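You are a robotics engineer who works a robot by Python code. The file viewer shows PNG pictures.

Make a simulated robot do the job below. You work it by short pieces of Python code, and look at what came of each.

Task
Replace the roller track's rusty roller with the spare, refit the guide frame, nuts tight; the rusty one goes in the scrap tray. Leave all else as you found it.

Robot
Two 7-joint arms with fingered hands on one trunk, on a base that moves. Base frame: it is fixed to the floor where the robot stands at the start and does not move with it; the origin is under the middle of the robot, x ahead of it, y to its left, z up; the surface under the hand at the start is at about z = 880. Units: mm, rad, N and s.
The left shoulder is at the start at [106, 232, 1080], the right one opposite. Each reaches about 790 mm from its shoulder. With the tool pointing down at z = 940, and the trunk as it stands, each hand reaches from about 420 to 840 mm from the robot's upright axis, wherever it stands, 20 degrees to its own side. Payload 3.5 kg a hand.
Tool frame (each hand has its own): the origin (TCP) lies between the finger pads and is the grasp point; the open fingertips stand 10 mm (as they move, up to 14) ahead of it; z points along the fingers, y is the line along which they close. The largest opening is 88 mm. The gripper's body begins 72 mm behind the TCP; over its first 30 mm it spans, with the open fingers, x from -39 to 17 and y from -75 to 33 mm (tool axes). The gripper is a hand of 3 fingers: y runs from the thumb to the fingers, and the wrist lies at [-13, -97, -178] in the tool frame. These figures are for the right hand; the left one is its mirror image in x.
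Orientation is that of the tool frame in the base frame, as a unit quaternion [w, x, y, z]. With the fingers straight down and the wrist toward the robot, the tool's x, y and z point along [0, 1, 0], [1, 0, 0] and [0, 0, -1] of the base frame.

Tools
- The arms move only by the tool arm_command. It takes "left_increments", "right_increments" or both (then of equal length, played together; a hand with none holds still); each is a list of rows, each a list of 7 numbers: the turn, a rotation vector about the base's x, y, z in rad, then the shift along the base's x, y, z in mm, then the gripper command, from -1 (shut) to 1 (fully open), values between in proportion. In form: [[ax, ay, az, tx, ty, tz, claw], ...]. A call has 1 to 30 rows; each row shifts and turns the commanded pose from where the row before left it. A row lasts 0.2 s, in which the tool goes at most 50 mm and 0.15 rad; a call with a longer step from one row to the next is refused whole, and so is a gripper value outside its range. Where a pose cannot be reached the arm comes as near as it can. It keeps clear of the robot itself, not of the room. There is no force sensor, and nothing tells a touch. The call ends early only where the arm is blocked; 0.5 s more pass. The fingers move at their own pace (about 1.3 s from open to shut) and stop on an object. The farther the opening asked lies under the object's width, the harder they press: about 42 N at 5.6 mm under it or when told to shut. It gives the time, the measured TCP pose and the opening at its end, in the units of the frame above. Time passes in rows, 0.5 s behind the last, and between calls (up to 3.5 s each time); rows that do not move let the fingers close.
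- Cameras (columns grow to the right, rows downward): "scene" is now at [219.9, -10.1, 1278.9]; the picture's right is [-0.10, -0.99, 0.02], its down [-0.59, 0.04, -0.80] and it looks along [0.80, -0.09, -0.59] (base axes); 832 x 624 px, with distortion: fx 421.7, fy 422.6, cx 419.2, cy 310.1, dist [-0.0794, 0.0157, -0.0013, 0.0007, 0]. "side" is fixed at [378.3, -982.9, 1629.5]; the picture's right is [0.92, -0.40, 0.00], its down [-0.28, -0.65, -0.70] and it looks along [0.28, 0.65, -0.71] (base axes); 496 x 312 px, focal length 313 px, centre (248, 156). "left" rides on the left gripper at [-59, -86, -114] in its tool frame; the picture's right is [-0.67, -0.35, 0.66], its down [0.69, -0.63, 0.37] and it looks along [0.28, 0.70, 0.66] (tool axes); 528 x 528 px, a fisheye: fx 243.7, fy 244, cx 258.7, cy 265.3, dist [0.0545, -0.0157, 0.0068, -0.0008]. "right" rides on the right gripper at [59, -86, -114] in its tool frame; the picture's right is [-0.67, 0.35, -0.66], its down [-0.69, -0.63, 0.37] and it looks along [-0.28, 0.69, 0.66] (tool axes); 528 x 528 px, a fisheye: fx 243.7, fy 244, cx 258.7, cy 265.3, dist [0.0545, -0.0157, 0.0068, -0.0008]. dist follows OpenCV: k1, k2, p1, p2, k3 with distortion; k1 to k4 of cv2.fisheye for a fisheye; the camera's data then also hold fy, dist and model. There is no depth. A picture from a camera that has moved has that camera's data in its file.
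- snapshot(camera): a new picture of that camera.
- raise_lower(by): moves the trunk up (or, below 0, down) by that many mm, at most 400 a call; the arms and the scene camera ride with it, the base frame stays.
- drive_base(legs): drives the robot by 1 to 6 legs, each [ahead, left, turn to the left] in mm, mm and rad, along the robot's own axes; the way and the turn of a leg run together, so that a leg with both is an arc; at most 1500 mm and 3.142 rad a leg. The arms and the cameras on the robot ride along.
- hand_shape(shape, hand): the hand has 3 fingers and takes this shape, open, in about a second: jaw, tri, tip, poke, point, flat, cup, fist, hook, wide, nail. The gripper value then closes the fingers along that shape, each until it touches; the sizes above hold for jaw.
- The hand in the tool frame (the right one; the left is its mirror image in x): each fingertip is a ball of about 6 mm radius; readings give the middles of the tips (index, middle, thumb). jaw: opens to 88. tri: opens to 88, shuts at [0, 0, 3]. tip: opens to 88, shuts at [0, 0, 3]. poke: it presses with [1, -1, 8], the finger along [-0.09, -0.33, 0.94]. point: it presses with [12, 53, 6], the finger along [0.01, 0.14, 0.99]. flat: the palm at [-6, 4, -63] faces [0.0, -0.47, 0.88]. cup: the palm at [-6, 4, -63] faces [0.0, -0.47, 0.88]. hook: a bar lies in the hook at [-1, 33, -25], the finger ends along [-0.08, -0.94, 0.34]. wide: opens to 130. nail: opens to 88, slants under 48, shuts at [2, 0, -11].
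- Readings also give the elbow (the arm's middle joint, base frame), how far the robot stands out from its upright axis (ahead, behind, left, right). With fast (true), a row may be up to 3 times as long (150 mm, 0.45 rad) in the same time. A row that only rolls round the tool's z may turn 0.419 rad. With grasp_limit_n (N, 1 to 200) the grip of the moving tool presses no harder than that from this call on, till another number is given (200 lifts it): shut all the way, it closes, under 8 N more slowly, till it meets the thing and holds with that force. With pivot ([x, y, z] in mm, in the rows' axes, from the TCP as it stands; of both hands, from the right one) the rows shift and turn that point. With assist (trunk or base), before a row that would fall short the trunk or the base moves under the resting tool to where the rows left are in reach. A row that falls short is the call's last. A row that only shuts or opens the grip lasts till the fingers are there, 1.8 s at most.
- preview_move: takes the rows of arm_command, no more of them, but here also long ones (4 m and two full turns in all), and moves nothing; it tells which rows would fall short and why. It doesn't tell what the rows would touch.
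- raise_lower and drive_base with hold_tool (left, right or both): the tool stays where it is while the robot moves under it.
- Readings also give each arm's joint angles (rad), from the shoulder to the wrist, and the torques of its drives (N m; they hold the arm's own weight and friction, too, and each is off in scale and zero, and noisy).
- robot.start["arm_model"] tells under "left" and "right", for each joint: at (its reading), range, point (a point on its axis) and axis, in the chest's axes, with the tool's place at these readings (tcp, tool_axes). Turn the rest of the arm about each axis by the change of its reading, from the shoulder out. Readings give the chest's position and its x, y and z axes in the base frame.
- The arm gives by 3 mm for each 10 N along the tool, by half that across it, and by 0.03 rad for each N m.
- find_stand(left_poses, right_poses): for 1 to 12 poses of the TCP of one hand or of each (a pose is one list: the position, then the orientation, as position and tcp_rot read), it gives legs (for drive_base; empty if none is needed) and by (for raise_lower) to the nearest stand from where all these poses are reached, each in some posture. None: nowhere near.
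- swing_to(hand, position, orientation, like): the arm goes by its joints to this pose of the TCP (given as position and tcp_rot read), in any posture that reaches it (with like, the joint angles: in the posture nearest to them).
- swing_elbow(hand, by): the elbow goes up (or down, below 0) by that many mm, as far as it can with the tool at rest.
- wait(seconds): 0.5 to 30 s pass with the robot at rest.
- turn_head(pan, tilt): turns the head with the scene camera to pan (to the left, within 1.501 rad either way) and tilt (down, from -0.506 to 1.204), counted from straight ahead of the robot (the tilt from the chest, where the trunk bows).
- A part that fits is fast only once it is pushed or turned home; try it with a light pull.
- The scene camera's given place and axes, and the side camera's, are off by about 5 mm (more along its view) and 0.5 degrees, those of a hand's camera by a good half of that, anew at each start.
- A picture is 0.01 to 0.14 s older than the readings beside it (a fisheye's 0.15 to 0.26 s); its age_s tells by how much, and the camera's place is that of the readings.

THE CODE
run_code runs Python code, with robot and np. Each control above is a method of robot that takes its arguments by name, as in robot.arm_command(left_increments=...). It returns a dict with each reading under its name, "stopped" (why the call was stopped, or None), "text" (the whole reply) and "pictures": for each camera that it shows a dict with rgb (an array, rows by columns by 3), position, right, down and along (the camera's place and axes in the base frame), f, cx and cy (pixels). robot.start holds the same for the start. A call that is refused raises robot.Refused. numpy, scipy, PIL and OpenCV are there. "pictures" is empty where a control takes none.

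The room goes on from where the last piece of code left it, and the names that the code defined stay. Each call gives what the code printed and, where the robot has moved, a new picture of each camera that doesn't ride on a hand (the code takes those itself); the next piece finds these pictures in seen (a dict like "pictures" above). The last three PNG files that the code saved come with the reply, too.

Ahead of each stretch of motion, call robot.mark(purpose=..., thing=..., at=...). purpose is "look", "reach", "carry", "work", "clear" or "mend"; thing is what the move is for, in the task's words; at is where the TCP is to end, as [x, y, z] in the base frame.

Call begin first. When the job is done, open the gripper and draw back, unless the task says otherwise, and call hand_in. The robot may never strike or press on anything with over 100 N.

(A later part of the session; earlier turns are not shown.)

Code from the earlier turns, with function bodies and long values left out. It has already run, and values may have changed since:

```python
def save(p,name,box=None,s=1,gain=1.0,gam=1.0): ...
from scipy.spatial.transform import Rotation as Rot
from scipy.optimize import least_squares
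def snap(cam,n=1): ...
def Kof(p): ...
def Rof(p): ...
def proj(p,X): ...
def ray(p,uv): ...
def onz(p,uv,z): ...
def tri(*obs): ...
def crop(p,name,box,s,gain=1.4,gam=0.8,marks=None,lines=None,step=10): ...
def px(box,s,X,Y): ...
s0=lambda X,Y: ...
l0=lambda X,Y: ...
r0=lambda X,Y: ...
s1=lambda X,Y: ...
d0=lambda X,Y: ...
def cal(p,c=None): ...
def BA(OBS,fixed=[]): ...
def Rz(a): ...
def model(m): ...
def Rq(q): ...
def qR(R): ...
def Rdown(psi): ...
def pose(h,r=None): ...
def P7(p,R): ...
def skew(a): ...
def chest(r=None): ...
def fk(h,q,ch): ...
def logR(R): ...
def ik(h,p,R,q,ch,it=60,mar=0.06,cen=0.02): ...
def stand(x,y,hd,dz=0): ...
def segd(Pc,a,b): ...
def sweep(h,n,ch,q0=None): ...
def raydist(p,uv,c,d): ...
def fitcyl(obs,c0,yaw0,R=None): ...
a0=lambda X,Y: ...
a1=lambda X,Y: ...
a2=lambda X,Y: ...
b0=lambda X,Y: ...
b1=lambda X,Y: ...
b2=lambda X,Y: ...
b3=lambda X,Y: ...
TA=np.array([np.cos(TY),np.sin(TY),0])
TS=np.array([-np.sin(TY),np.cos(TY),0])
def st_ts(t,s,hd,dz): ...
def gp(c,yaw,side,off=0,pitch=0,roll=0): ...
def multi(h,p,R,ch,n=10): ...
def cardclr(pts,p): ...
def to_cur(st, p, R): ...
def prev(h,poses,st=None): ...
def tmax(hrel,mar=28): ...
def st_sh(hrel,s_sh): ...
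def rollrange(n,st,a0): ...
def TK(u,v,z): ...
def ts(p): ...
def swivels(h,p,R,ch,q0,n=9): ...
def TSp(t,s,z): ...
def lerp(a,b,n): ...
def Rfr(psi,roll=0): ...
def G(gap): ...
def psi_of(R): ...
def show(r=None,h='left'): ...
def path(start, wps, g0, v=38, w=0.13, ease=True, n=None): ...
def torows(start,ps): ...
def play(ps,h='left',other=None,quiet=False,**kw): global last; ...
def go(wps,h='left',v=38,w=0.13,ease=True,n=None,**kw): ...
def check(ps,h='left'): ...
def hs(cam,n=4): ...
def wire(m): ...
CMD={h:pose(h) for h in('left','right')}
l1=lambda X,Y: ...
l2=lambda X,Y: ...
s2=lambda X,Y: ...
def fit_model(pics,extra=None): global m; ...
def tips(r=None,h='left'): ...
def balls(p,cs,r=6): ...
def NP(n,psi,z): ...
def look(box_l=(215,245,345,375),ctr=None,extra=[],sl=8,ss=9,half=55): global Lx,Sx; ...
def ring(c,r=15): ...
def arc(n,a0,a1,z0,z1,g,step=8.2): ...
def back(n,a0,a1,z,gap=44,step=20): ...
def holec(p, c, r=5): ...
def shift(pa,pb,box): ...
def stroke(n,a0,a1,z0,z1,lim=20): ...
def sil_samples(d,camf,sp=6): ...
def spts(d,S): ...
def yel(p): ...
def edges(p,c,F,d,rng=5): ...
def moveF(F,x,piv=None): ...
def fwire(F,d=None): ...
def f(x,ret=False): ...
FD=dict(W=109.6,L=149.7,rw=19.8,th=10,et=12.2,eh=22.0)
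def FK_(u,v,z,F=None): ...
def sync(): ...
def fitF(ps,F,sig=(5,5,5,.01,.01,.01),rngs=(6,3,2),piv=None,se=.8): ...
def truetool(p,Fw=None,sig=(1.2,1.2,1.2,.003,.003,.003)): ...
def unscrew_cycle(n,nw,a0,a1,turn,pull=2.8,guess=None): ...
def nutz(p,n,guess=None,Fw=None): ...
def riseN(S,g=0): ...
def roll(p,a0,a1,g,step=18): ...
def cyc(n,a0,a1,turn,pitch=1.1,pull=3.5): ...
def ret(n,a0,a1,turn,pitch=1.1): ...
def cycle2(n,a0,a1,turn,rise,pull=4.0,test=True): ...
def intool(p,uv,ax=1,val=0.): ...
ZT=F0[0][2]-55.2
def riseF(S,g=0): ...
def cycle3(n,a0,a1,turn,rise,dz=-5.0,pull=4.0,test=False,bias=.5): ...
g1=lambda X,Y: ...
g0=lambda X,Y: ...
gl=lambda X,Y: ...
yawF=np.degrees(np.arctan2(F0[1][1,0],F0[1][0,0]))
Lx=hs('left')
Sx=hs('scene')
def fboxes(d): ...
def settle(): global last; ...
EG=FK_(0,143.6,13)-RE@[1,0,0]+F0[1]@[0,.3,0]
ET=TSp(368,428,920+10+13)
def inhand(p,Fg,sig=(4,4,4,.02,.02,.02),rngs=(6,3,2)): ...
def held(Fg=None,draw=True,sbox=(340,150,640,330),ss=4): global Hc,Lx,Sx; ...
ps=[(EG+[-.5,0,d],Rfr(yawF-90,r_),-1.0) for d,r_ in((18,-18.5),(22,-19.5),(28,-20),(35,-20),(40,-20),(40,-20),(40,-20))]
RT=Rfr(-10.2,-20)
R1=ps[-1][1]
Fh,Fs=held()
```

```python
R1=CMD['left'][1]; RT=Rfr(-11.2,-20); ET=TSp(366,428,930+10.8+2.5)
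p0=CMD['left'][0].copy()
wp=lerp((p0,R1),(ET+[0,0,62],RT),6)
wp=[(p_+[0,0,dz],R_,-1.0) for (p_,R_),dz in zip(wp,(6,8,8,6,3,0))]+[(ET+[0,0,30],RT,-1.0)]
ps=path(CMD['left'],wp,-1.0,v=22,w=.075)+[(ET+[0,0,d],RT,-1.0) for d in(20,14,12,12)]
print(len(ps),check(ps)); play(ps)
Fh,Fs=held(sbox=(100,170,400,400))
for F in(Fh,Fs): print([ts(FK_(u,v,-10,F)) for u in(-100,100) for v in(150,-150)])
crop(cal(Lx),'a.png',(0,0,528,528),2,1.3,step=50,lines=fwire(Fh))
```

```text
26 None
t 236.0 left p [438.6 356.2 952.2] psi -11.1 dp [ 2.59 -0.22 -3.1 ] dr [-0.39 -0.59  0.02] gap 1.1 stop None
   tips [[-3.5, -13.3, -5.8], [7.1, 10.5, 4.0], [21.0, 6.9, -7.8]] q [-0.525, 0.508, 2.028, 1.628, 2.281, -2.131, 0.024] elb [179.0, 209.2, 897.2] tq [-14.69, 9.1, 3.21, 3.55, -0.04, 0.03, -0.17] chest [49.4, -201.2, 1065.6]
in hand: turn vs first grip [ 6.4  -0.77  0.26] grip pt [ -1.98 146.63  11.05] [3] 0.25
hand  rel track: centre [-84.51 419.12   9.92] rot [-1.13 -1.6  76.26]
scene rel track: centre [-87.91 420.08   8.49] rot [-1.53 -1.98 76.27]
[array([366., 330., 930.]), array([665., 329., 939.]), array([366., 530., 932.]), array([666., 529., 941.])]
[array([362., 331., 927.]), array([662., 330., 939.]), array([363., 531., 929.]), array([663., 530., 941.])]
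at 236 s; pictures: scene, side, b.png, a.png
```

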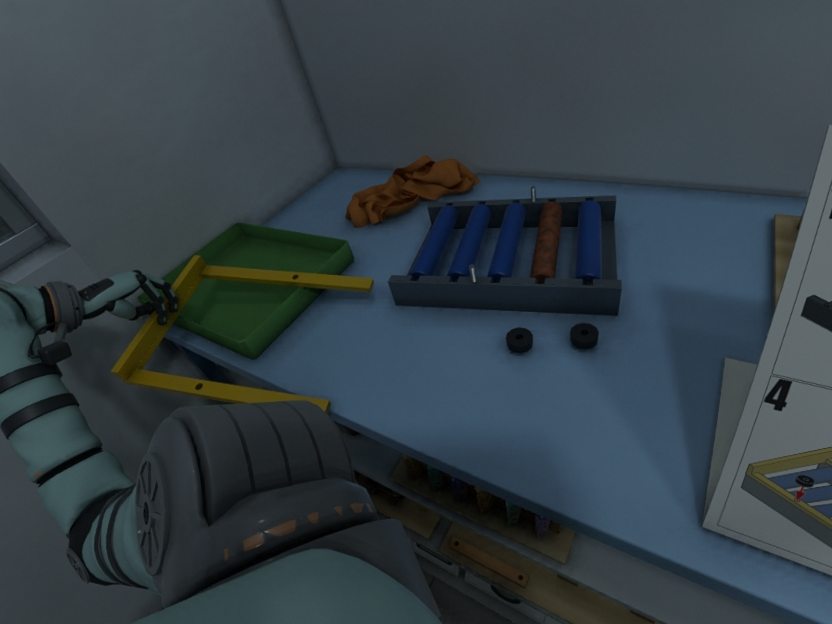

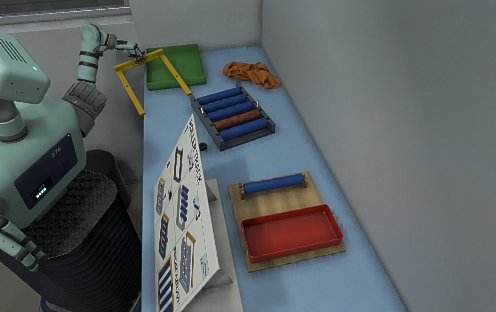

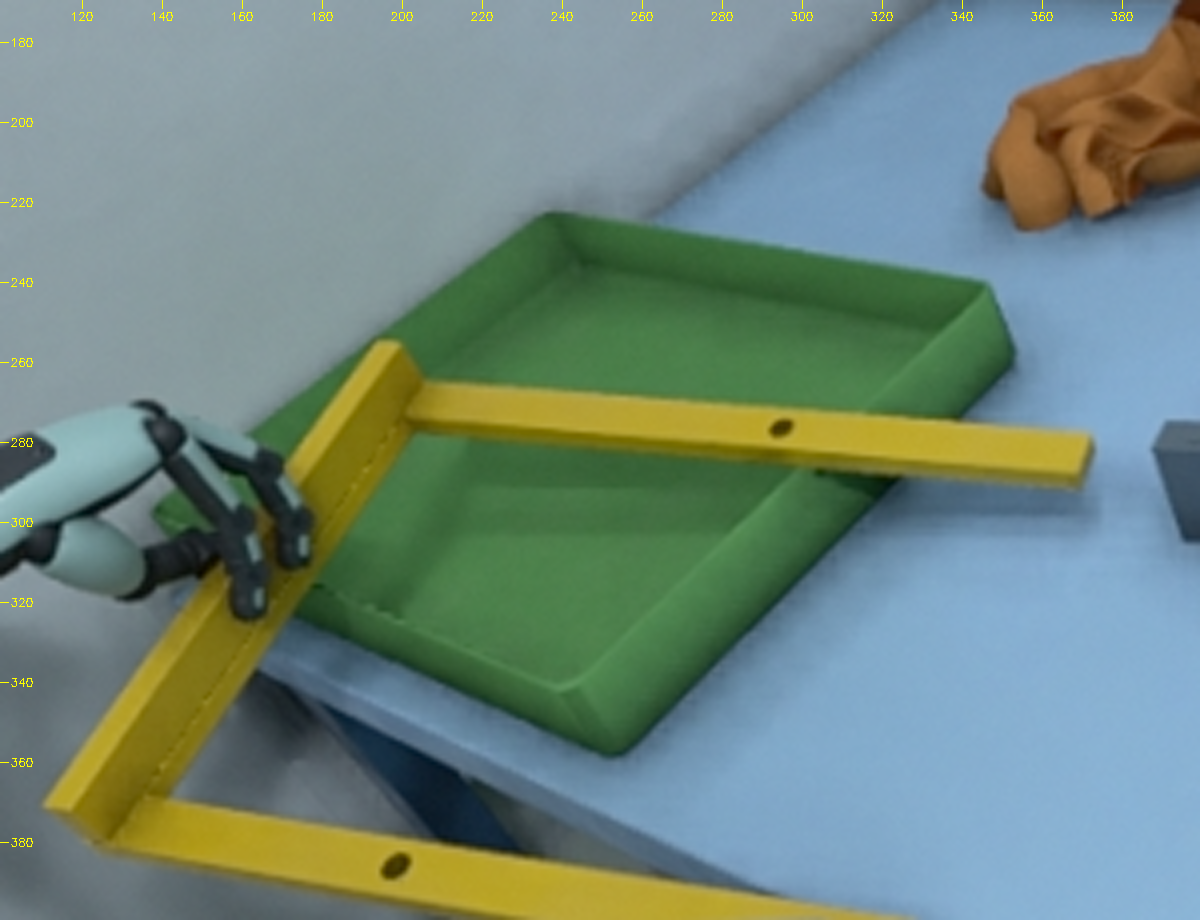

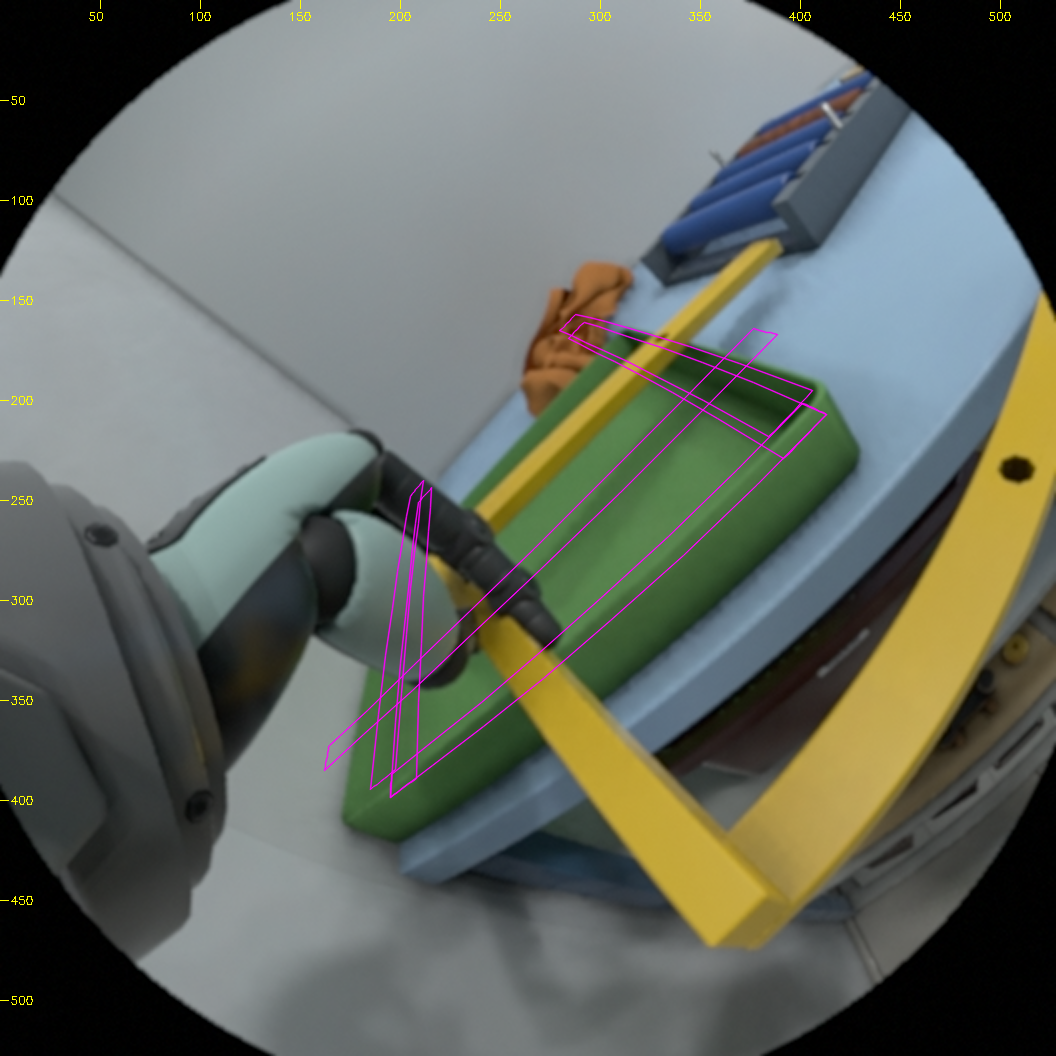

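```python
Dx=hs('side'); cS=cal(Sx); cL=cal(Lx); cD=cal(Dx)
sx=lambda X,Y:(cS,px((100,170),4,X,Y)); lx=lambda X,Y:(cL,px((0,0),2,X,Y))
W,L=FD['W'],FD['L']
cp=[((100,-27.7,0),sx(782,427)),((-100,27.7,0),sx(396,866)),((W,-L,0),sx(1095,437)),((W-20,-L,0),sx(1082,466)),((W,L,22),sx(377,341)),((-W,L,22),sx(44,803)),((-W,L-12,22),sx(72,808)),
    ((-100,27.7,0),lx(1016,469)),((100,-27.7,0),lx(660,340)),((-W,L,22),lx(712,946)),((-W,L-12,22),lx(772,897))]
def fitpts(cp,Fg):
    f=lambda x:np.concatenate([proj(c,FK_(*X,moveF(Fg,x)))[0]-uv for X,(c,uv) in cp])
    s=least_squares(f,np.zeros(6),x_scale=[1,1,1,.005,.005,.005],loss='soft_l1'); return moveF(Fg,s.x),s.fun
Fm,e=fitpts(cp,(TSp(430,300,935),Rz(np.radians(20)))); print(e.round(1))
Fm,i=fitF([Lx,Sx],Fm,sig=(3,3,3,.02,.02,.02),rngs=(4,2)); print(i['n'],i['med'])
def desc(F):
    print('yaw',np.degrees(np.arctan2(F[1][1,0],F[1][0,0])),'normal',F[1][:,2])
    for nm,X in dict(NL=(-W,L,-10),NR=(-W,-L,-10),FL=(W,L,-10),FR=(W,-L,-10),COM=(0,57,0)).items(): print(nm,ts(FK_(*X,F)))
desc(Fm)
print('tips in frame',[(Fm[1].T@(t_-Fm[0])).round(1) for t_ in tips()], 'tips',[ts(t_) for t_ in tips()])
print('tool axes in frame',(Fm[1].T@pose('left')[1]).T)
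crop(cS,'a.png',(60,210,400,440),4,2.0,step=20,lines=fwire(Fm))
crop(cS,'b.png',(100,250,220,360),9,2.2,step=20,lines=balls(cS,tips()))
crop(cD,'c.png',(70,10,230,140),7,1.2,step=20,lines=fwire(Fm))
```

```text
[-0.6  0.8  1.4  0.9 -1.3 -0.4 -1.5  2.4 -0.9  0.6  0.2  1.7  0.3  1.7
  0.2 -0.3  0.  -0.7 -0.7  0.4 -0.1 -3.5]
[123, 243] 0.3043284952142824
yaw 7.933310813185202 normal [-0.1  -0.17  0.98]
NL [264. 415. 924.]
NR [362. 136. 877.]
FL [471. 483. 951.]
FR [568. 204. 905.]
COM [397. 361. 933.]
tips in frame [array([-18.1, 134.1,  10.7]), array([  9.3, 135. ,   6.2]), array([  8. , 152. ,  13.6])] tips [array([354., 425., 953.]), array([380., 435., 952.]), array([373., 449., 962.])]
tool axes in frame [[ 0.32  0.93 -0.19]
 [ 0.92 -0.26  0.28]
 [ 0.21 -0.27 -0.94]]
at 236 s; pictures: a.png, b.png, c.png
```

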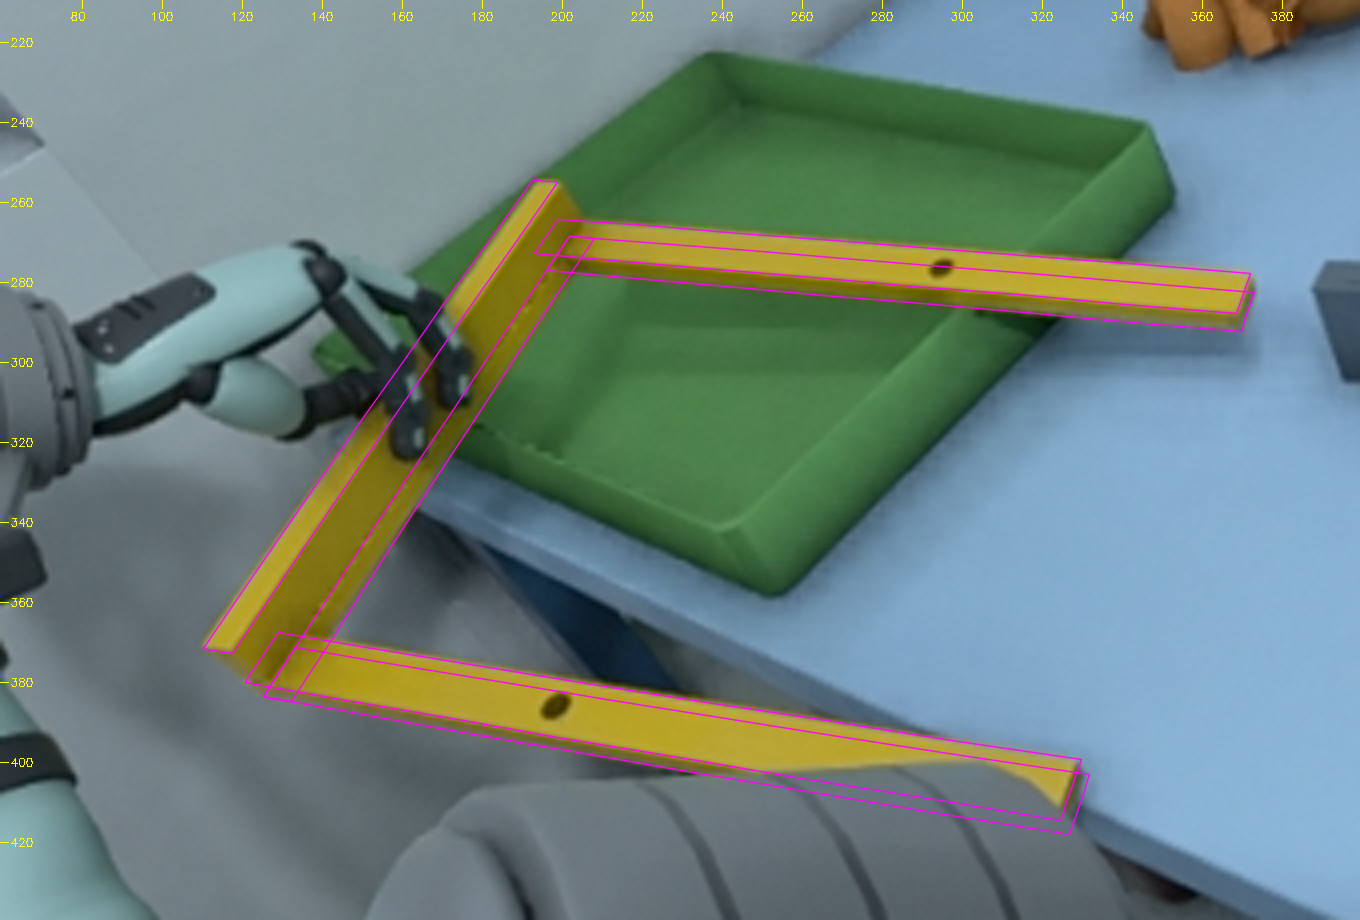

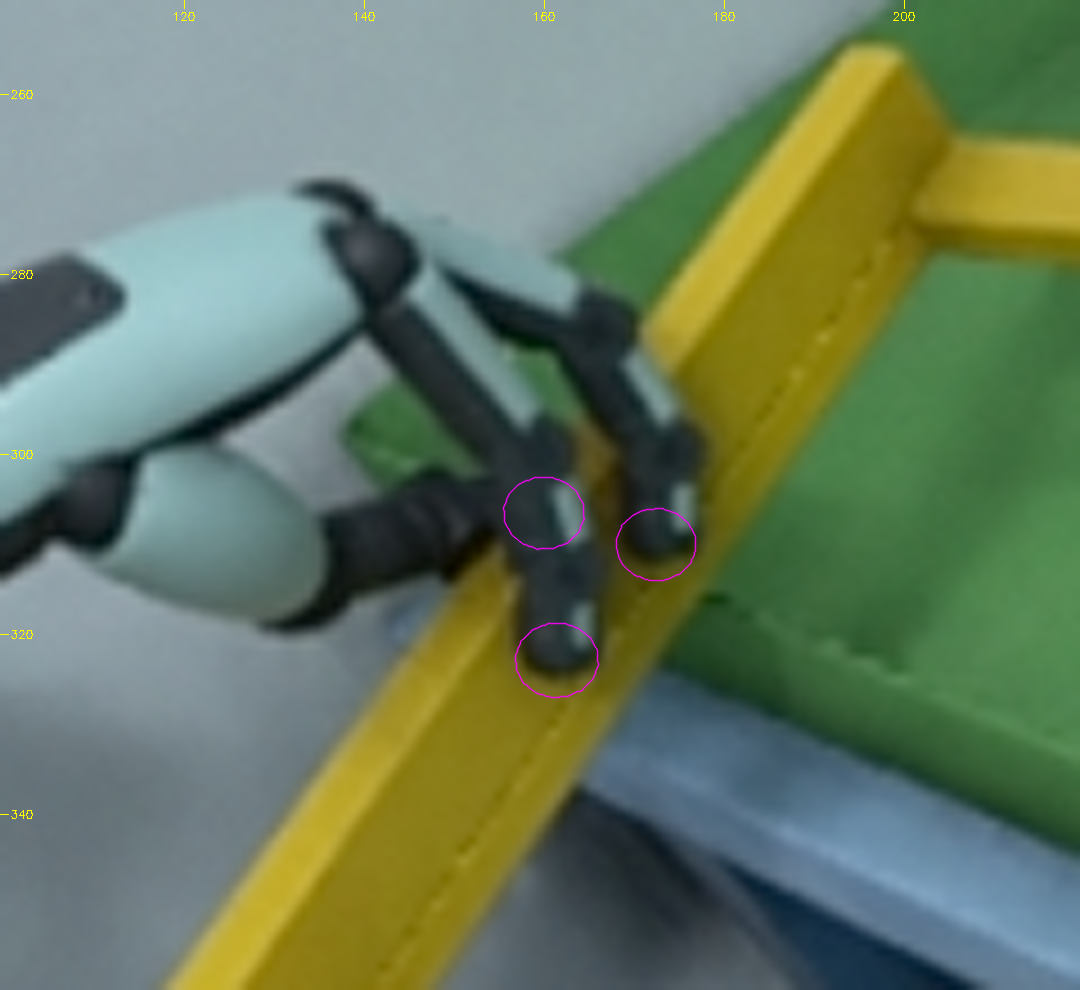

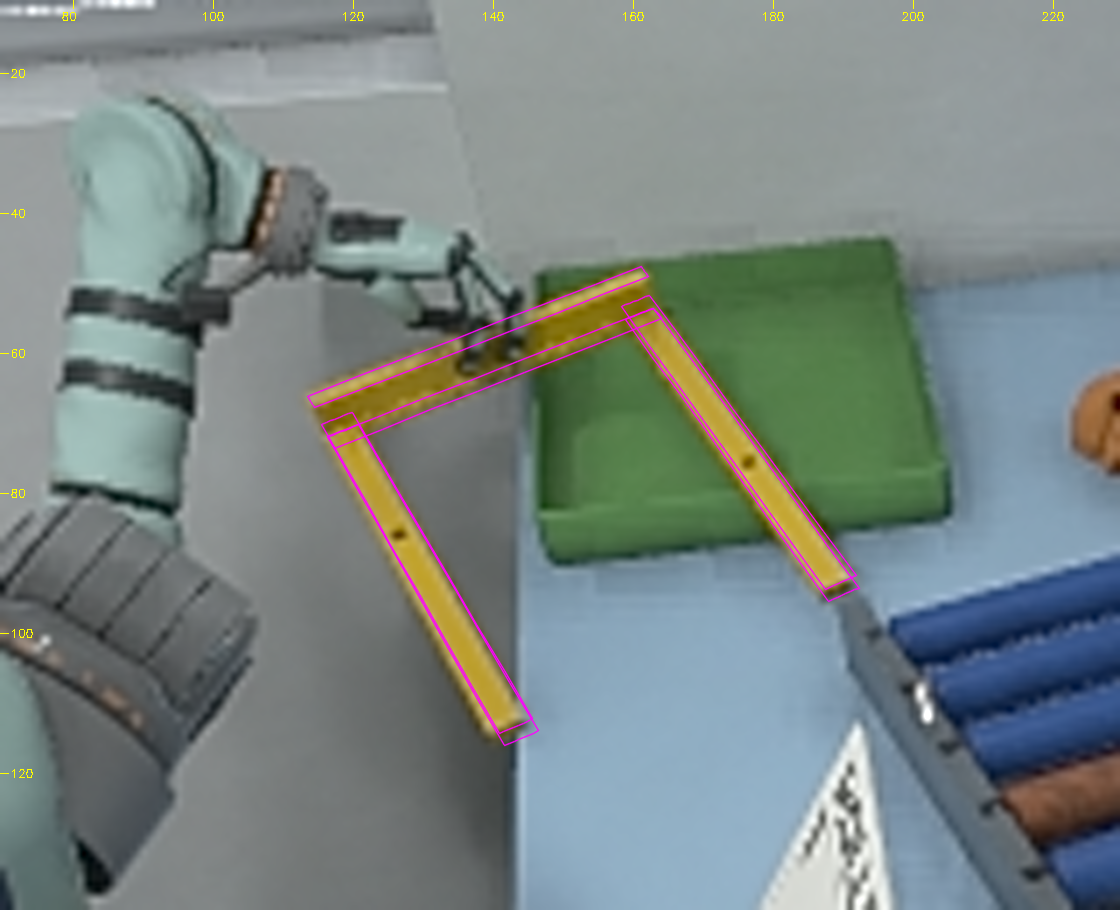

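```python
Sx=hs('scene',10); Dx=hs('side',10); Lx=hs('left',6); cS=cal(Sx); cL=cal(Lx); cD=cal(Dx)
Fm,i=fitF([Lx,Sx],Fm,sig=(3,3,3,.02,.02,.02),rngs=(4,2)); desc(Fm)
Fm2,i=fitF([Sx,Dx],Fm,sig=(5,5,5,.03,.03,.03),rngs=(4,2)); desc(Fm2); print(i['n'],i['med'])
crop(cS,'a.png',(270,370,360,440),14,2.5,step=10)
crop(cD,'b.png',(125,95,160,130),28,1.2,step=5)
crop(cL,'c.png',(400,60,528,260),5,1.2,step=20)
print([ts(onz(cS,uv,ZT)) for uv in((300,390),(340,410))])
```

```text
yaw 7.91738535747077 normal [-0.1  -0.17  0.98]
NL [264. 415. 924.]
NR [362. 136. 877.]
FL [471. 483. 951.]
FR [568. 204. 905.]
COM [397. 361. 933.]
yaw 7.270876656287464 normal [-0.09 -0.15  0.98]
NL [264. 415. 926.]
NR [357. 134. 885.]
FL [472. 481. 951.]
FR [565. 199. 910.]
COM [396. 359. 935.]
[253, 203] 0.2016266796096297
[array([379., 197., 881.]), array([376., 125., 881.])]
at 236 s; pictures: a.png, b.png, c.png
```

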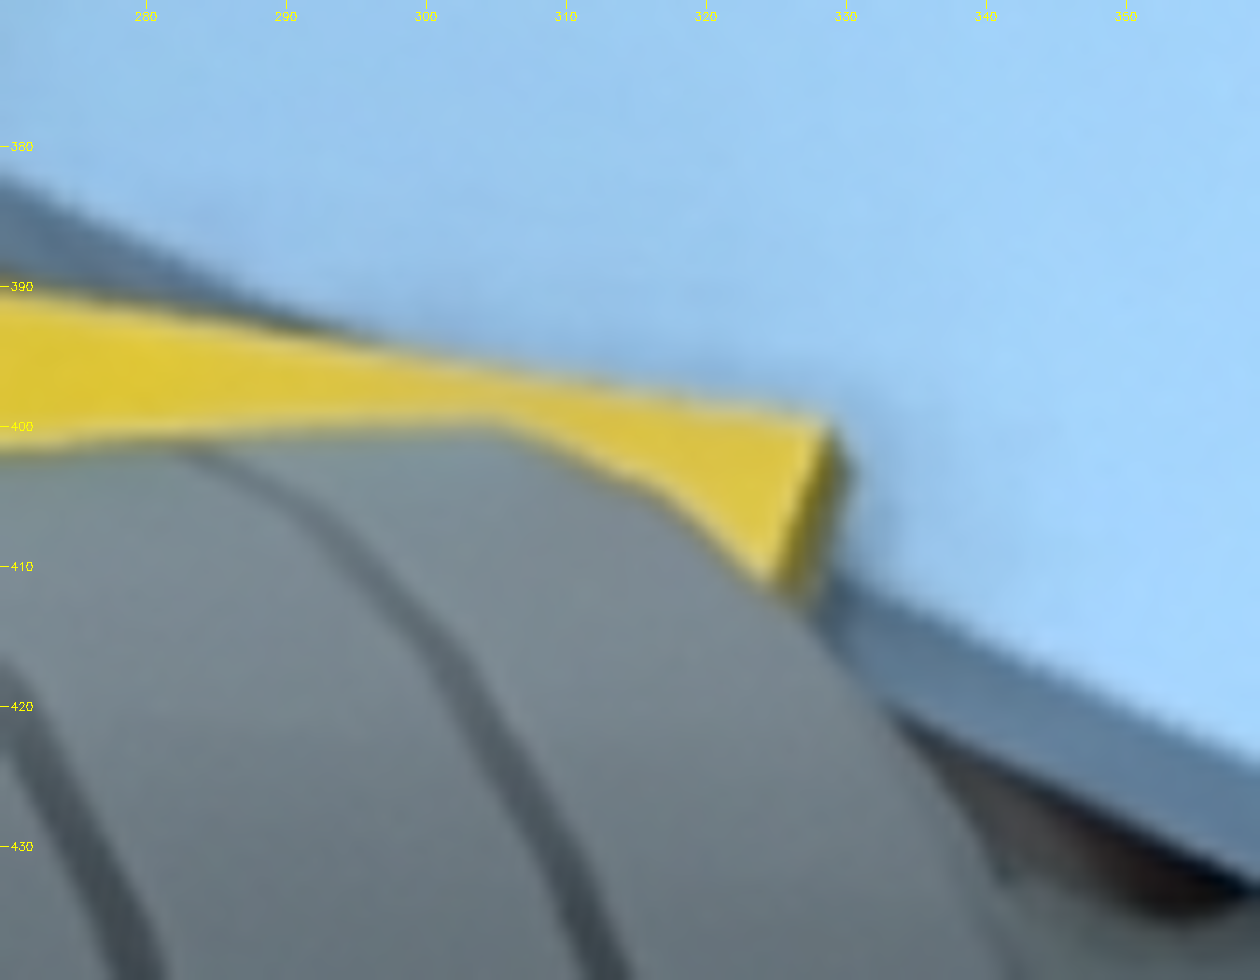

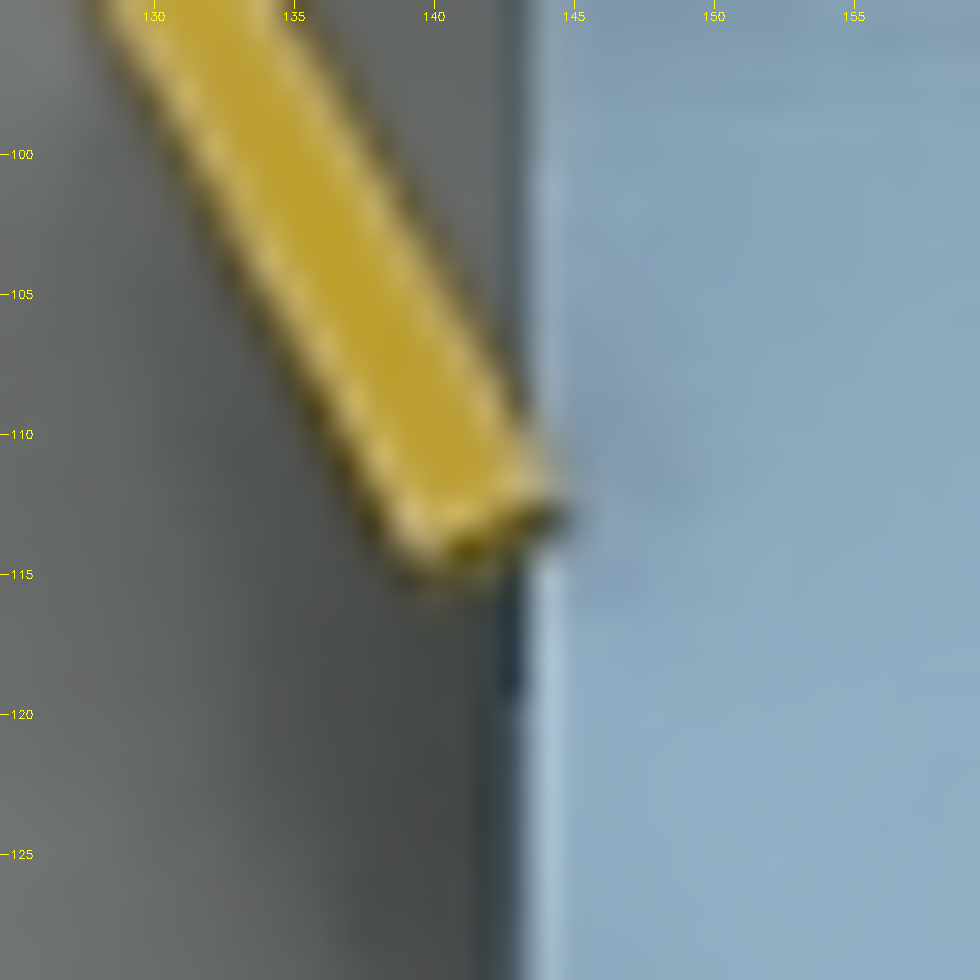

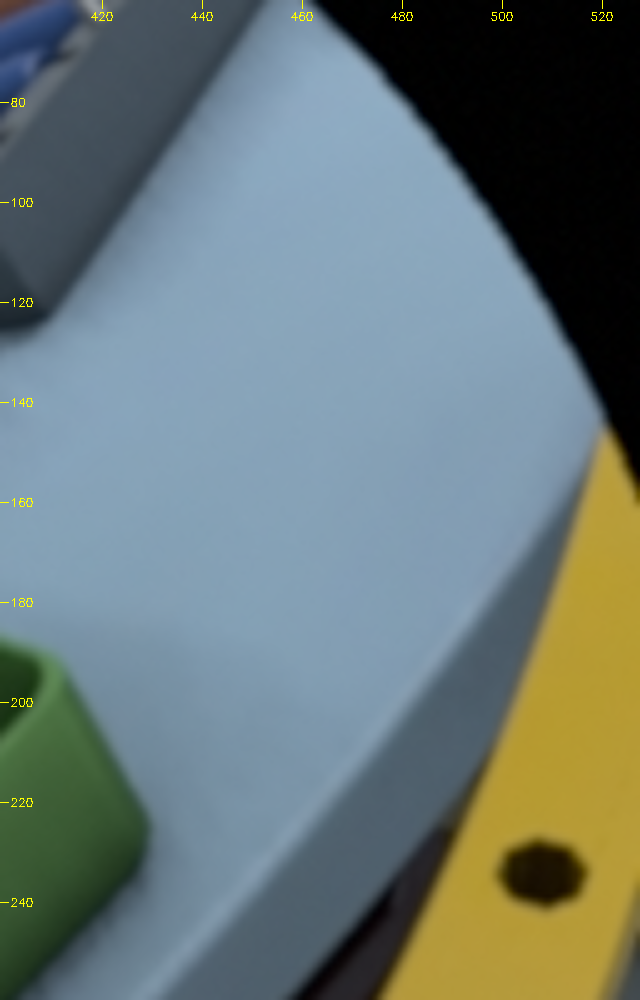

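```python
p0=CMD['left'][0].copy(); R_=CMD['left'][1]; d=TA*12+TS*(-20)+np.array([0,0,-9])
robot.mark(purpose='mend',thing='guide frame: rest it safely',at=[float(x) for x in p0+d])
play([(p0+d*f_,R_,-1.0) for f_ in(.08,.25,.45,.65,.85,1,1,1)])
def both(Fg,rngs=(10,6,3,2),sbox=(60,210,400,440),hand=True):
    global Sx,Dx,Lx
    Sx=hs('scene',5); Dx=hs('side',5); Lx=hs('left',3)
    F,i=fitF([Sx,Dx]+([Lx] if hand else []),Fg,sig=(10,10,10,.05,.05,.05),rngs=rngs); desc(F); print(i['n'],i['med'])
    print('tips in frame',[(F[1].T@(t_-F[0])).round(1) for t_ in tips()])
    crop(cal(Sx),'a.png',sbox,4,2.0,step=20,lines=fwire(F)); crop(cal(Dx),'b.png',(90,20,240,140),7,1.2,step=20); crop(cal(Lx),'c.png',(0,0,528,528),2,1.2,step=50)
    return F
Fm=both((Fm2[0]+d*[1,1,.5],Fm2[1]))
```

```text
t 237.9 left p [446.1 334.3 944.1] psi -10.9 dp [ 1.82 -0.31 -2.2 ] dr [-0.49 -0.5   0.16] gap 1.0 stop None
   tips [[-3.5, -13.3, -5.8], [7.1, 10.5, 4.0], [21.0, 6.9, -7.8]] q [-0.49, 0.464, 1.997, 1.733, 2.253, -2.098, 0.061] elb [179.3, 198.3, 883.2] tq [-14.03, 8.99, 2.5, 3.71, -0.01, -0.1, -0.29] chest [49.4, -201.2, 1065.6]
yaw 7.963199187715203 normal [-0.1  -0.13  0.99]
NL [275. 394. 916.]
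NR [372. 112. 882.]
FL [482. 461. 942.]
FR [579. 180. 908.]
COM [408. 339. 928.]
[247, 198, 124] 0.31847044225505117
tips in frame [array([-17.8, 134.6,  10.1]), array([  9.6, 135.7,   5.8]), array([  8.2, 152.4,  13.8])]
at 238 s; pictures: scene, side, a.png, b.png, c.png
```

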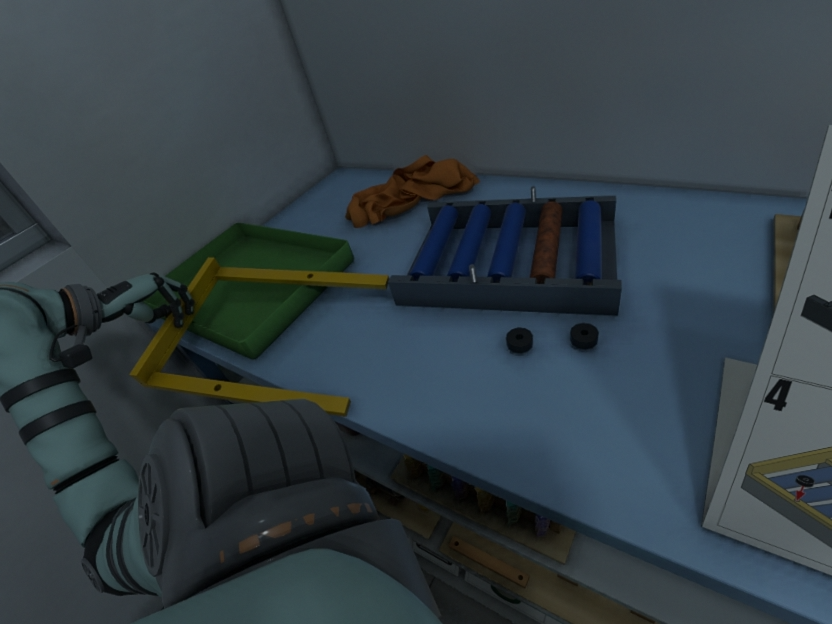

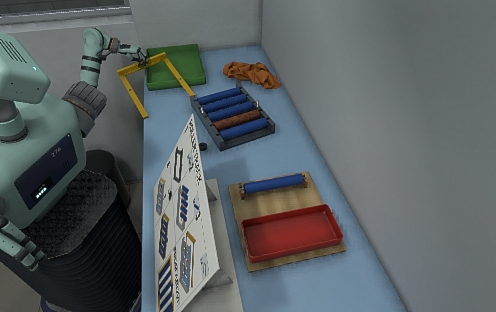

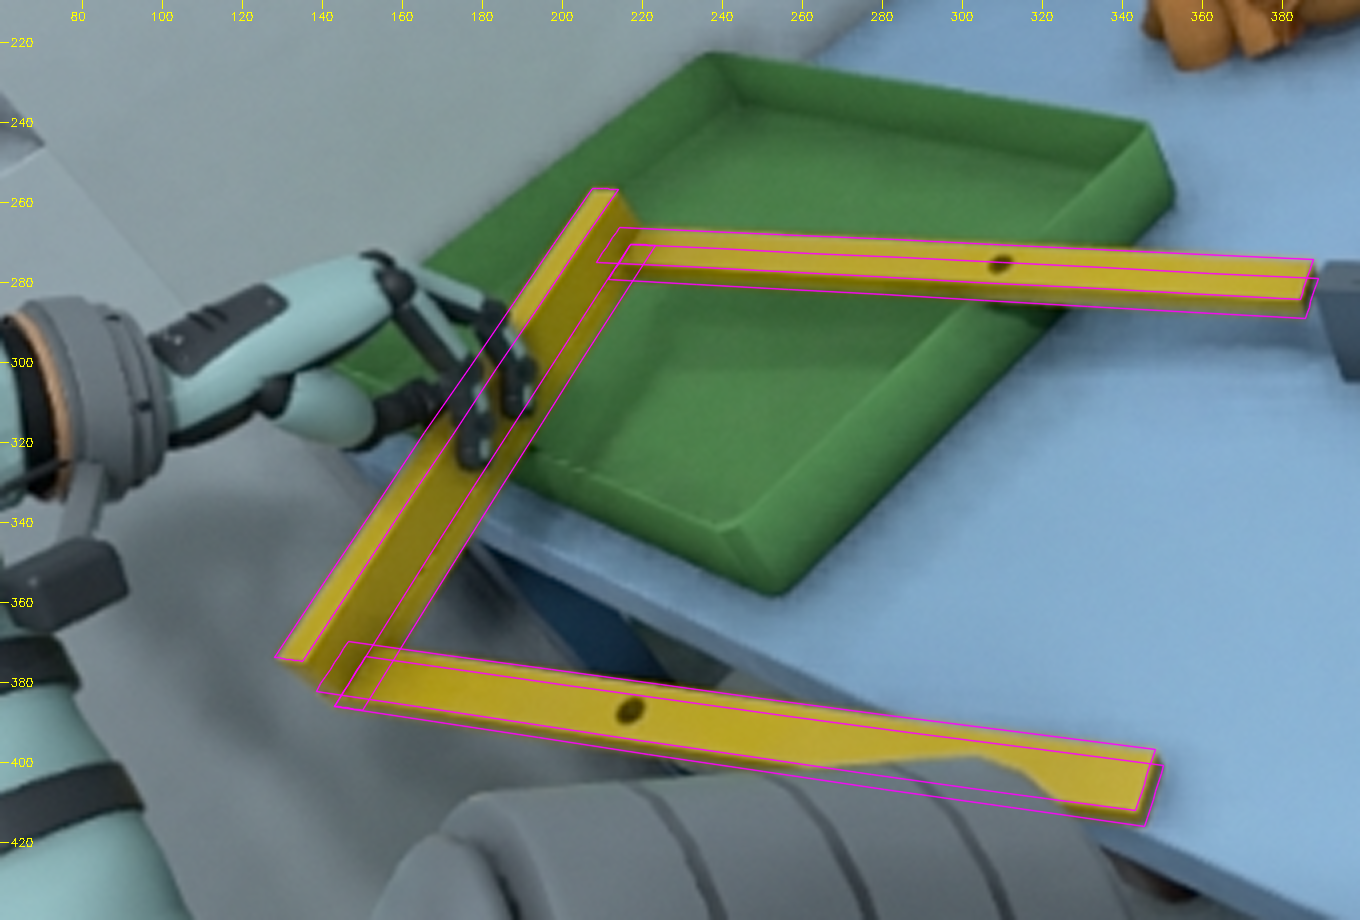

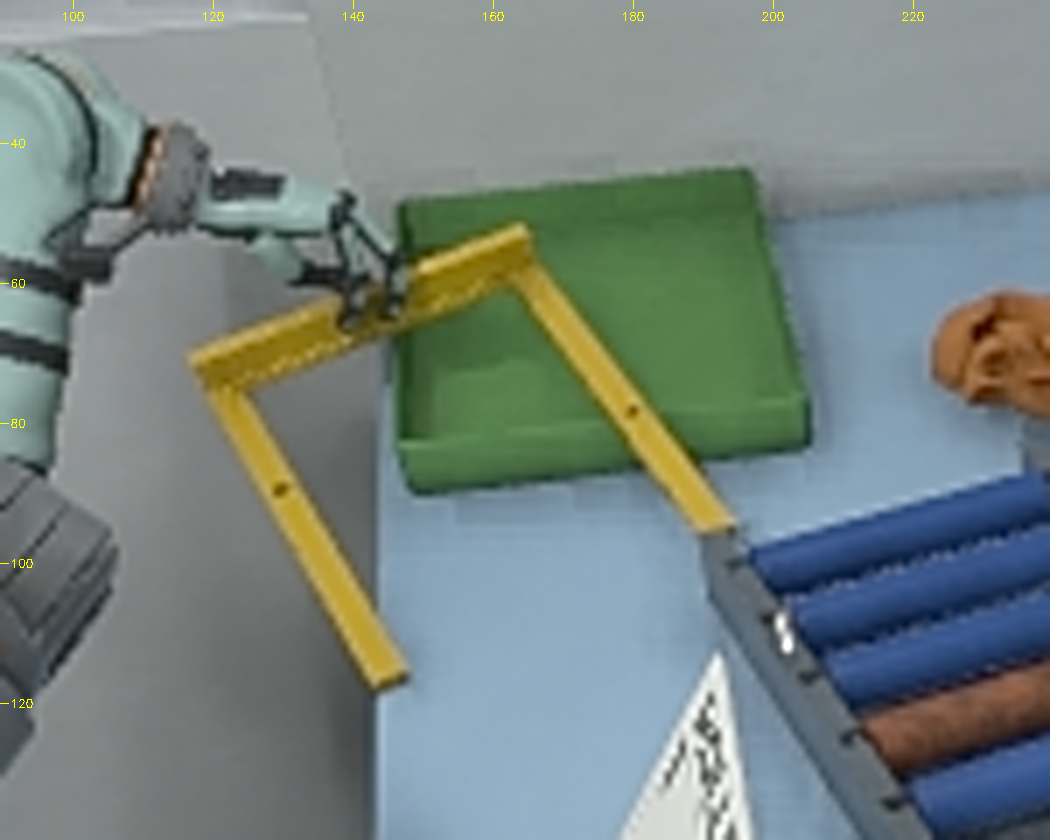

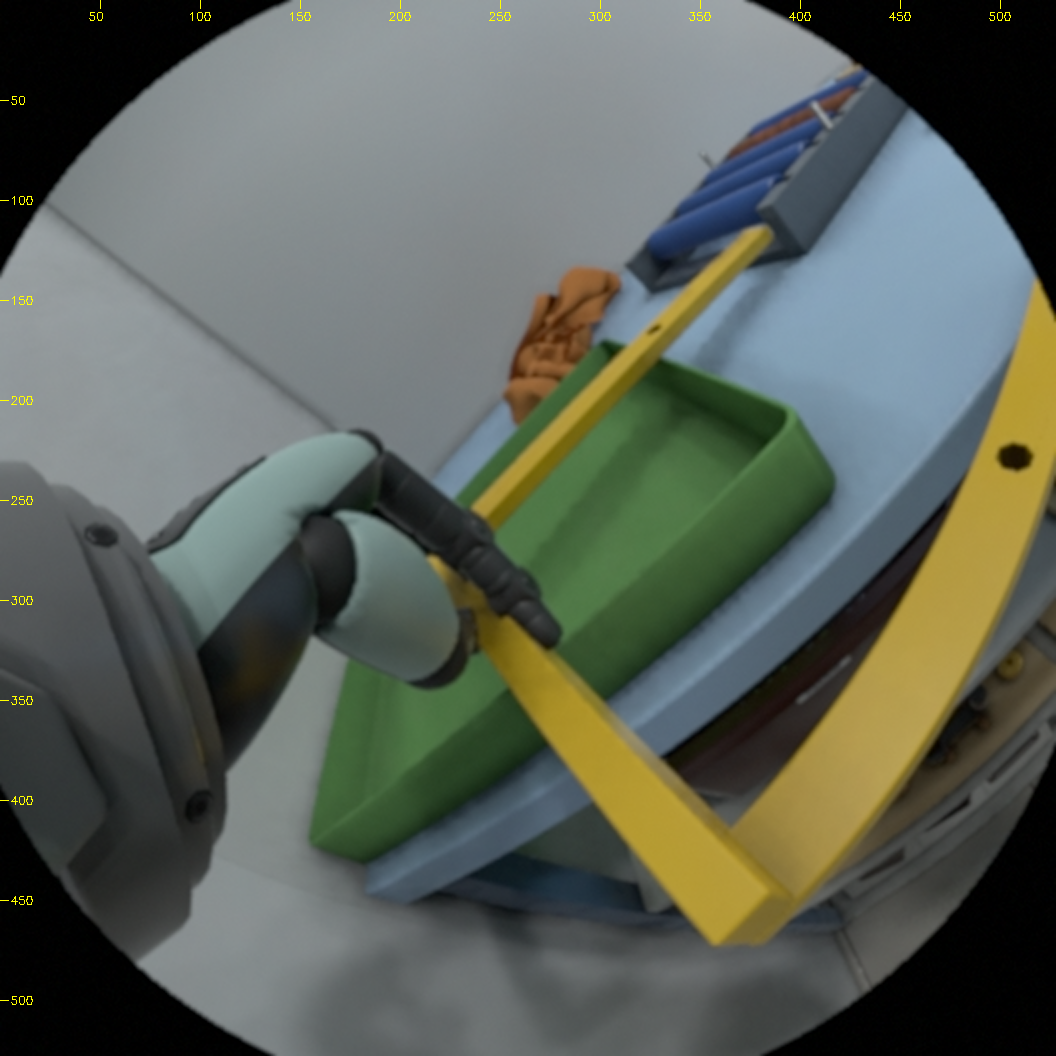

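```python
p0=CMD['left'][0].copy(); R_=CMD['left'][1]
n=Fm[1][:,2]; ax=np.cross(n,[0,0,1]); ax/=np.linalg.norm(ax)
ps=[(p0+[0,0,5*f_],Rot.from_rotvec(ax*np.radians(12)*f_).as_matrix()@R_,-1.0) for f_ in(.06,.18,.34,.5,.66,.82,.94,1,1,1)]
print(check(ps)); play(ps)
t,R=pose('left')
Fg=moveF(Fm,np.r_[0,0,5,ax*np.radians(6)],piv=p0)
Fm=both(Fg,rngs=(16,10,6,3,2))
```

```text
None
t 240.0 left p [445.9 335.8 947.8] psi -7.9 dp [ 1.62  1.19 -3.5 ] dr [-0.17 -0.3  -0.02] gap 0.6 stop None
   tips [[-3.5, -13.3, -5.8], [7.1, 10.5, 4.0], [20.5, 5.8, -9.0]] q [-0.618, 0.525, 1.904, 1.6, 2.368, -2.122, 0.195] elb [170.1, 219.0, 919.1] tq [-14.73, 8.59, 4.25, 3.88, 0.1, 0.34, -0.09] chest [49.1, -200.7, 1067.4]
yaw 8.073543652186945 normal [ 0.01 -0.05  1.  ]
NL [274. 395. 931.]
NR [368. 111. 916.]
FL [482. 463. 929.]
FR [576. 179. 915.]
COM [407. 341. 935.]
[281, 204, 91] 0.23990553423299296
tips in frame [array([-19.6, 133.5,  11.3]), array([  7.7, 134.2,   6.1]), array([  5.2, 151.7,  13.9])]
at 240 s; pictures: scene, side, a.png, b.png, c.png
```

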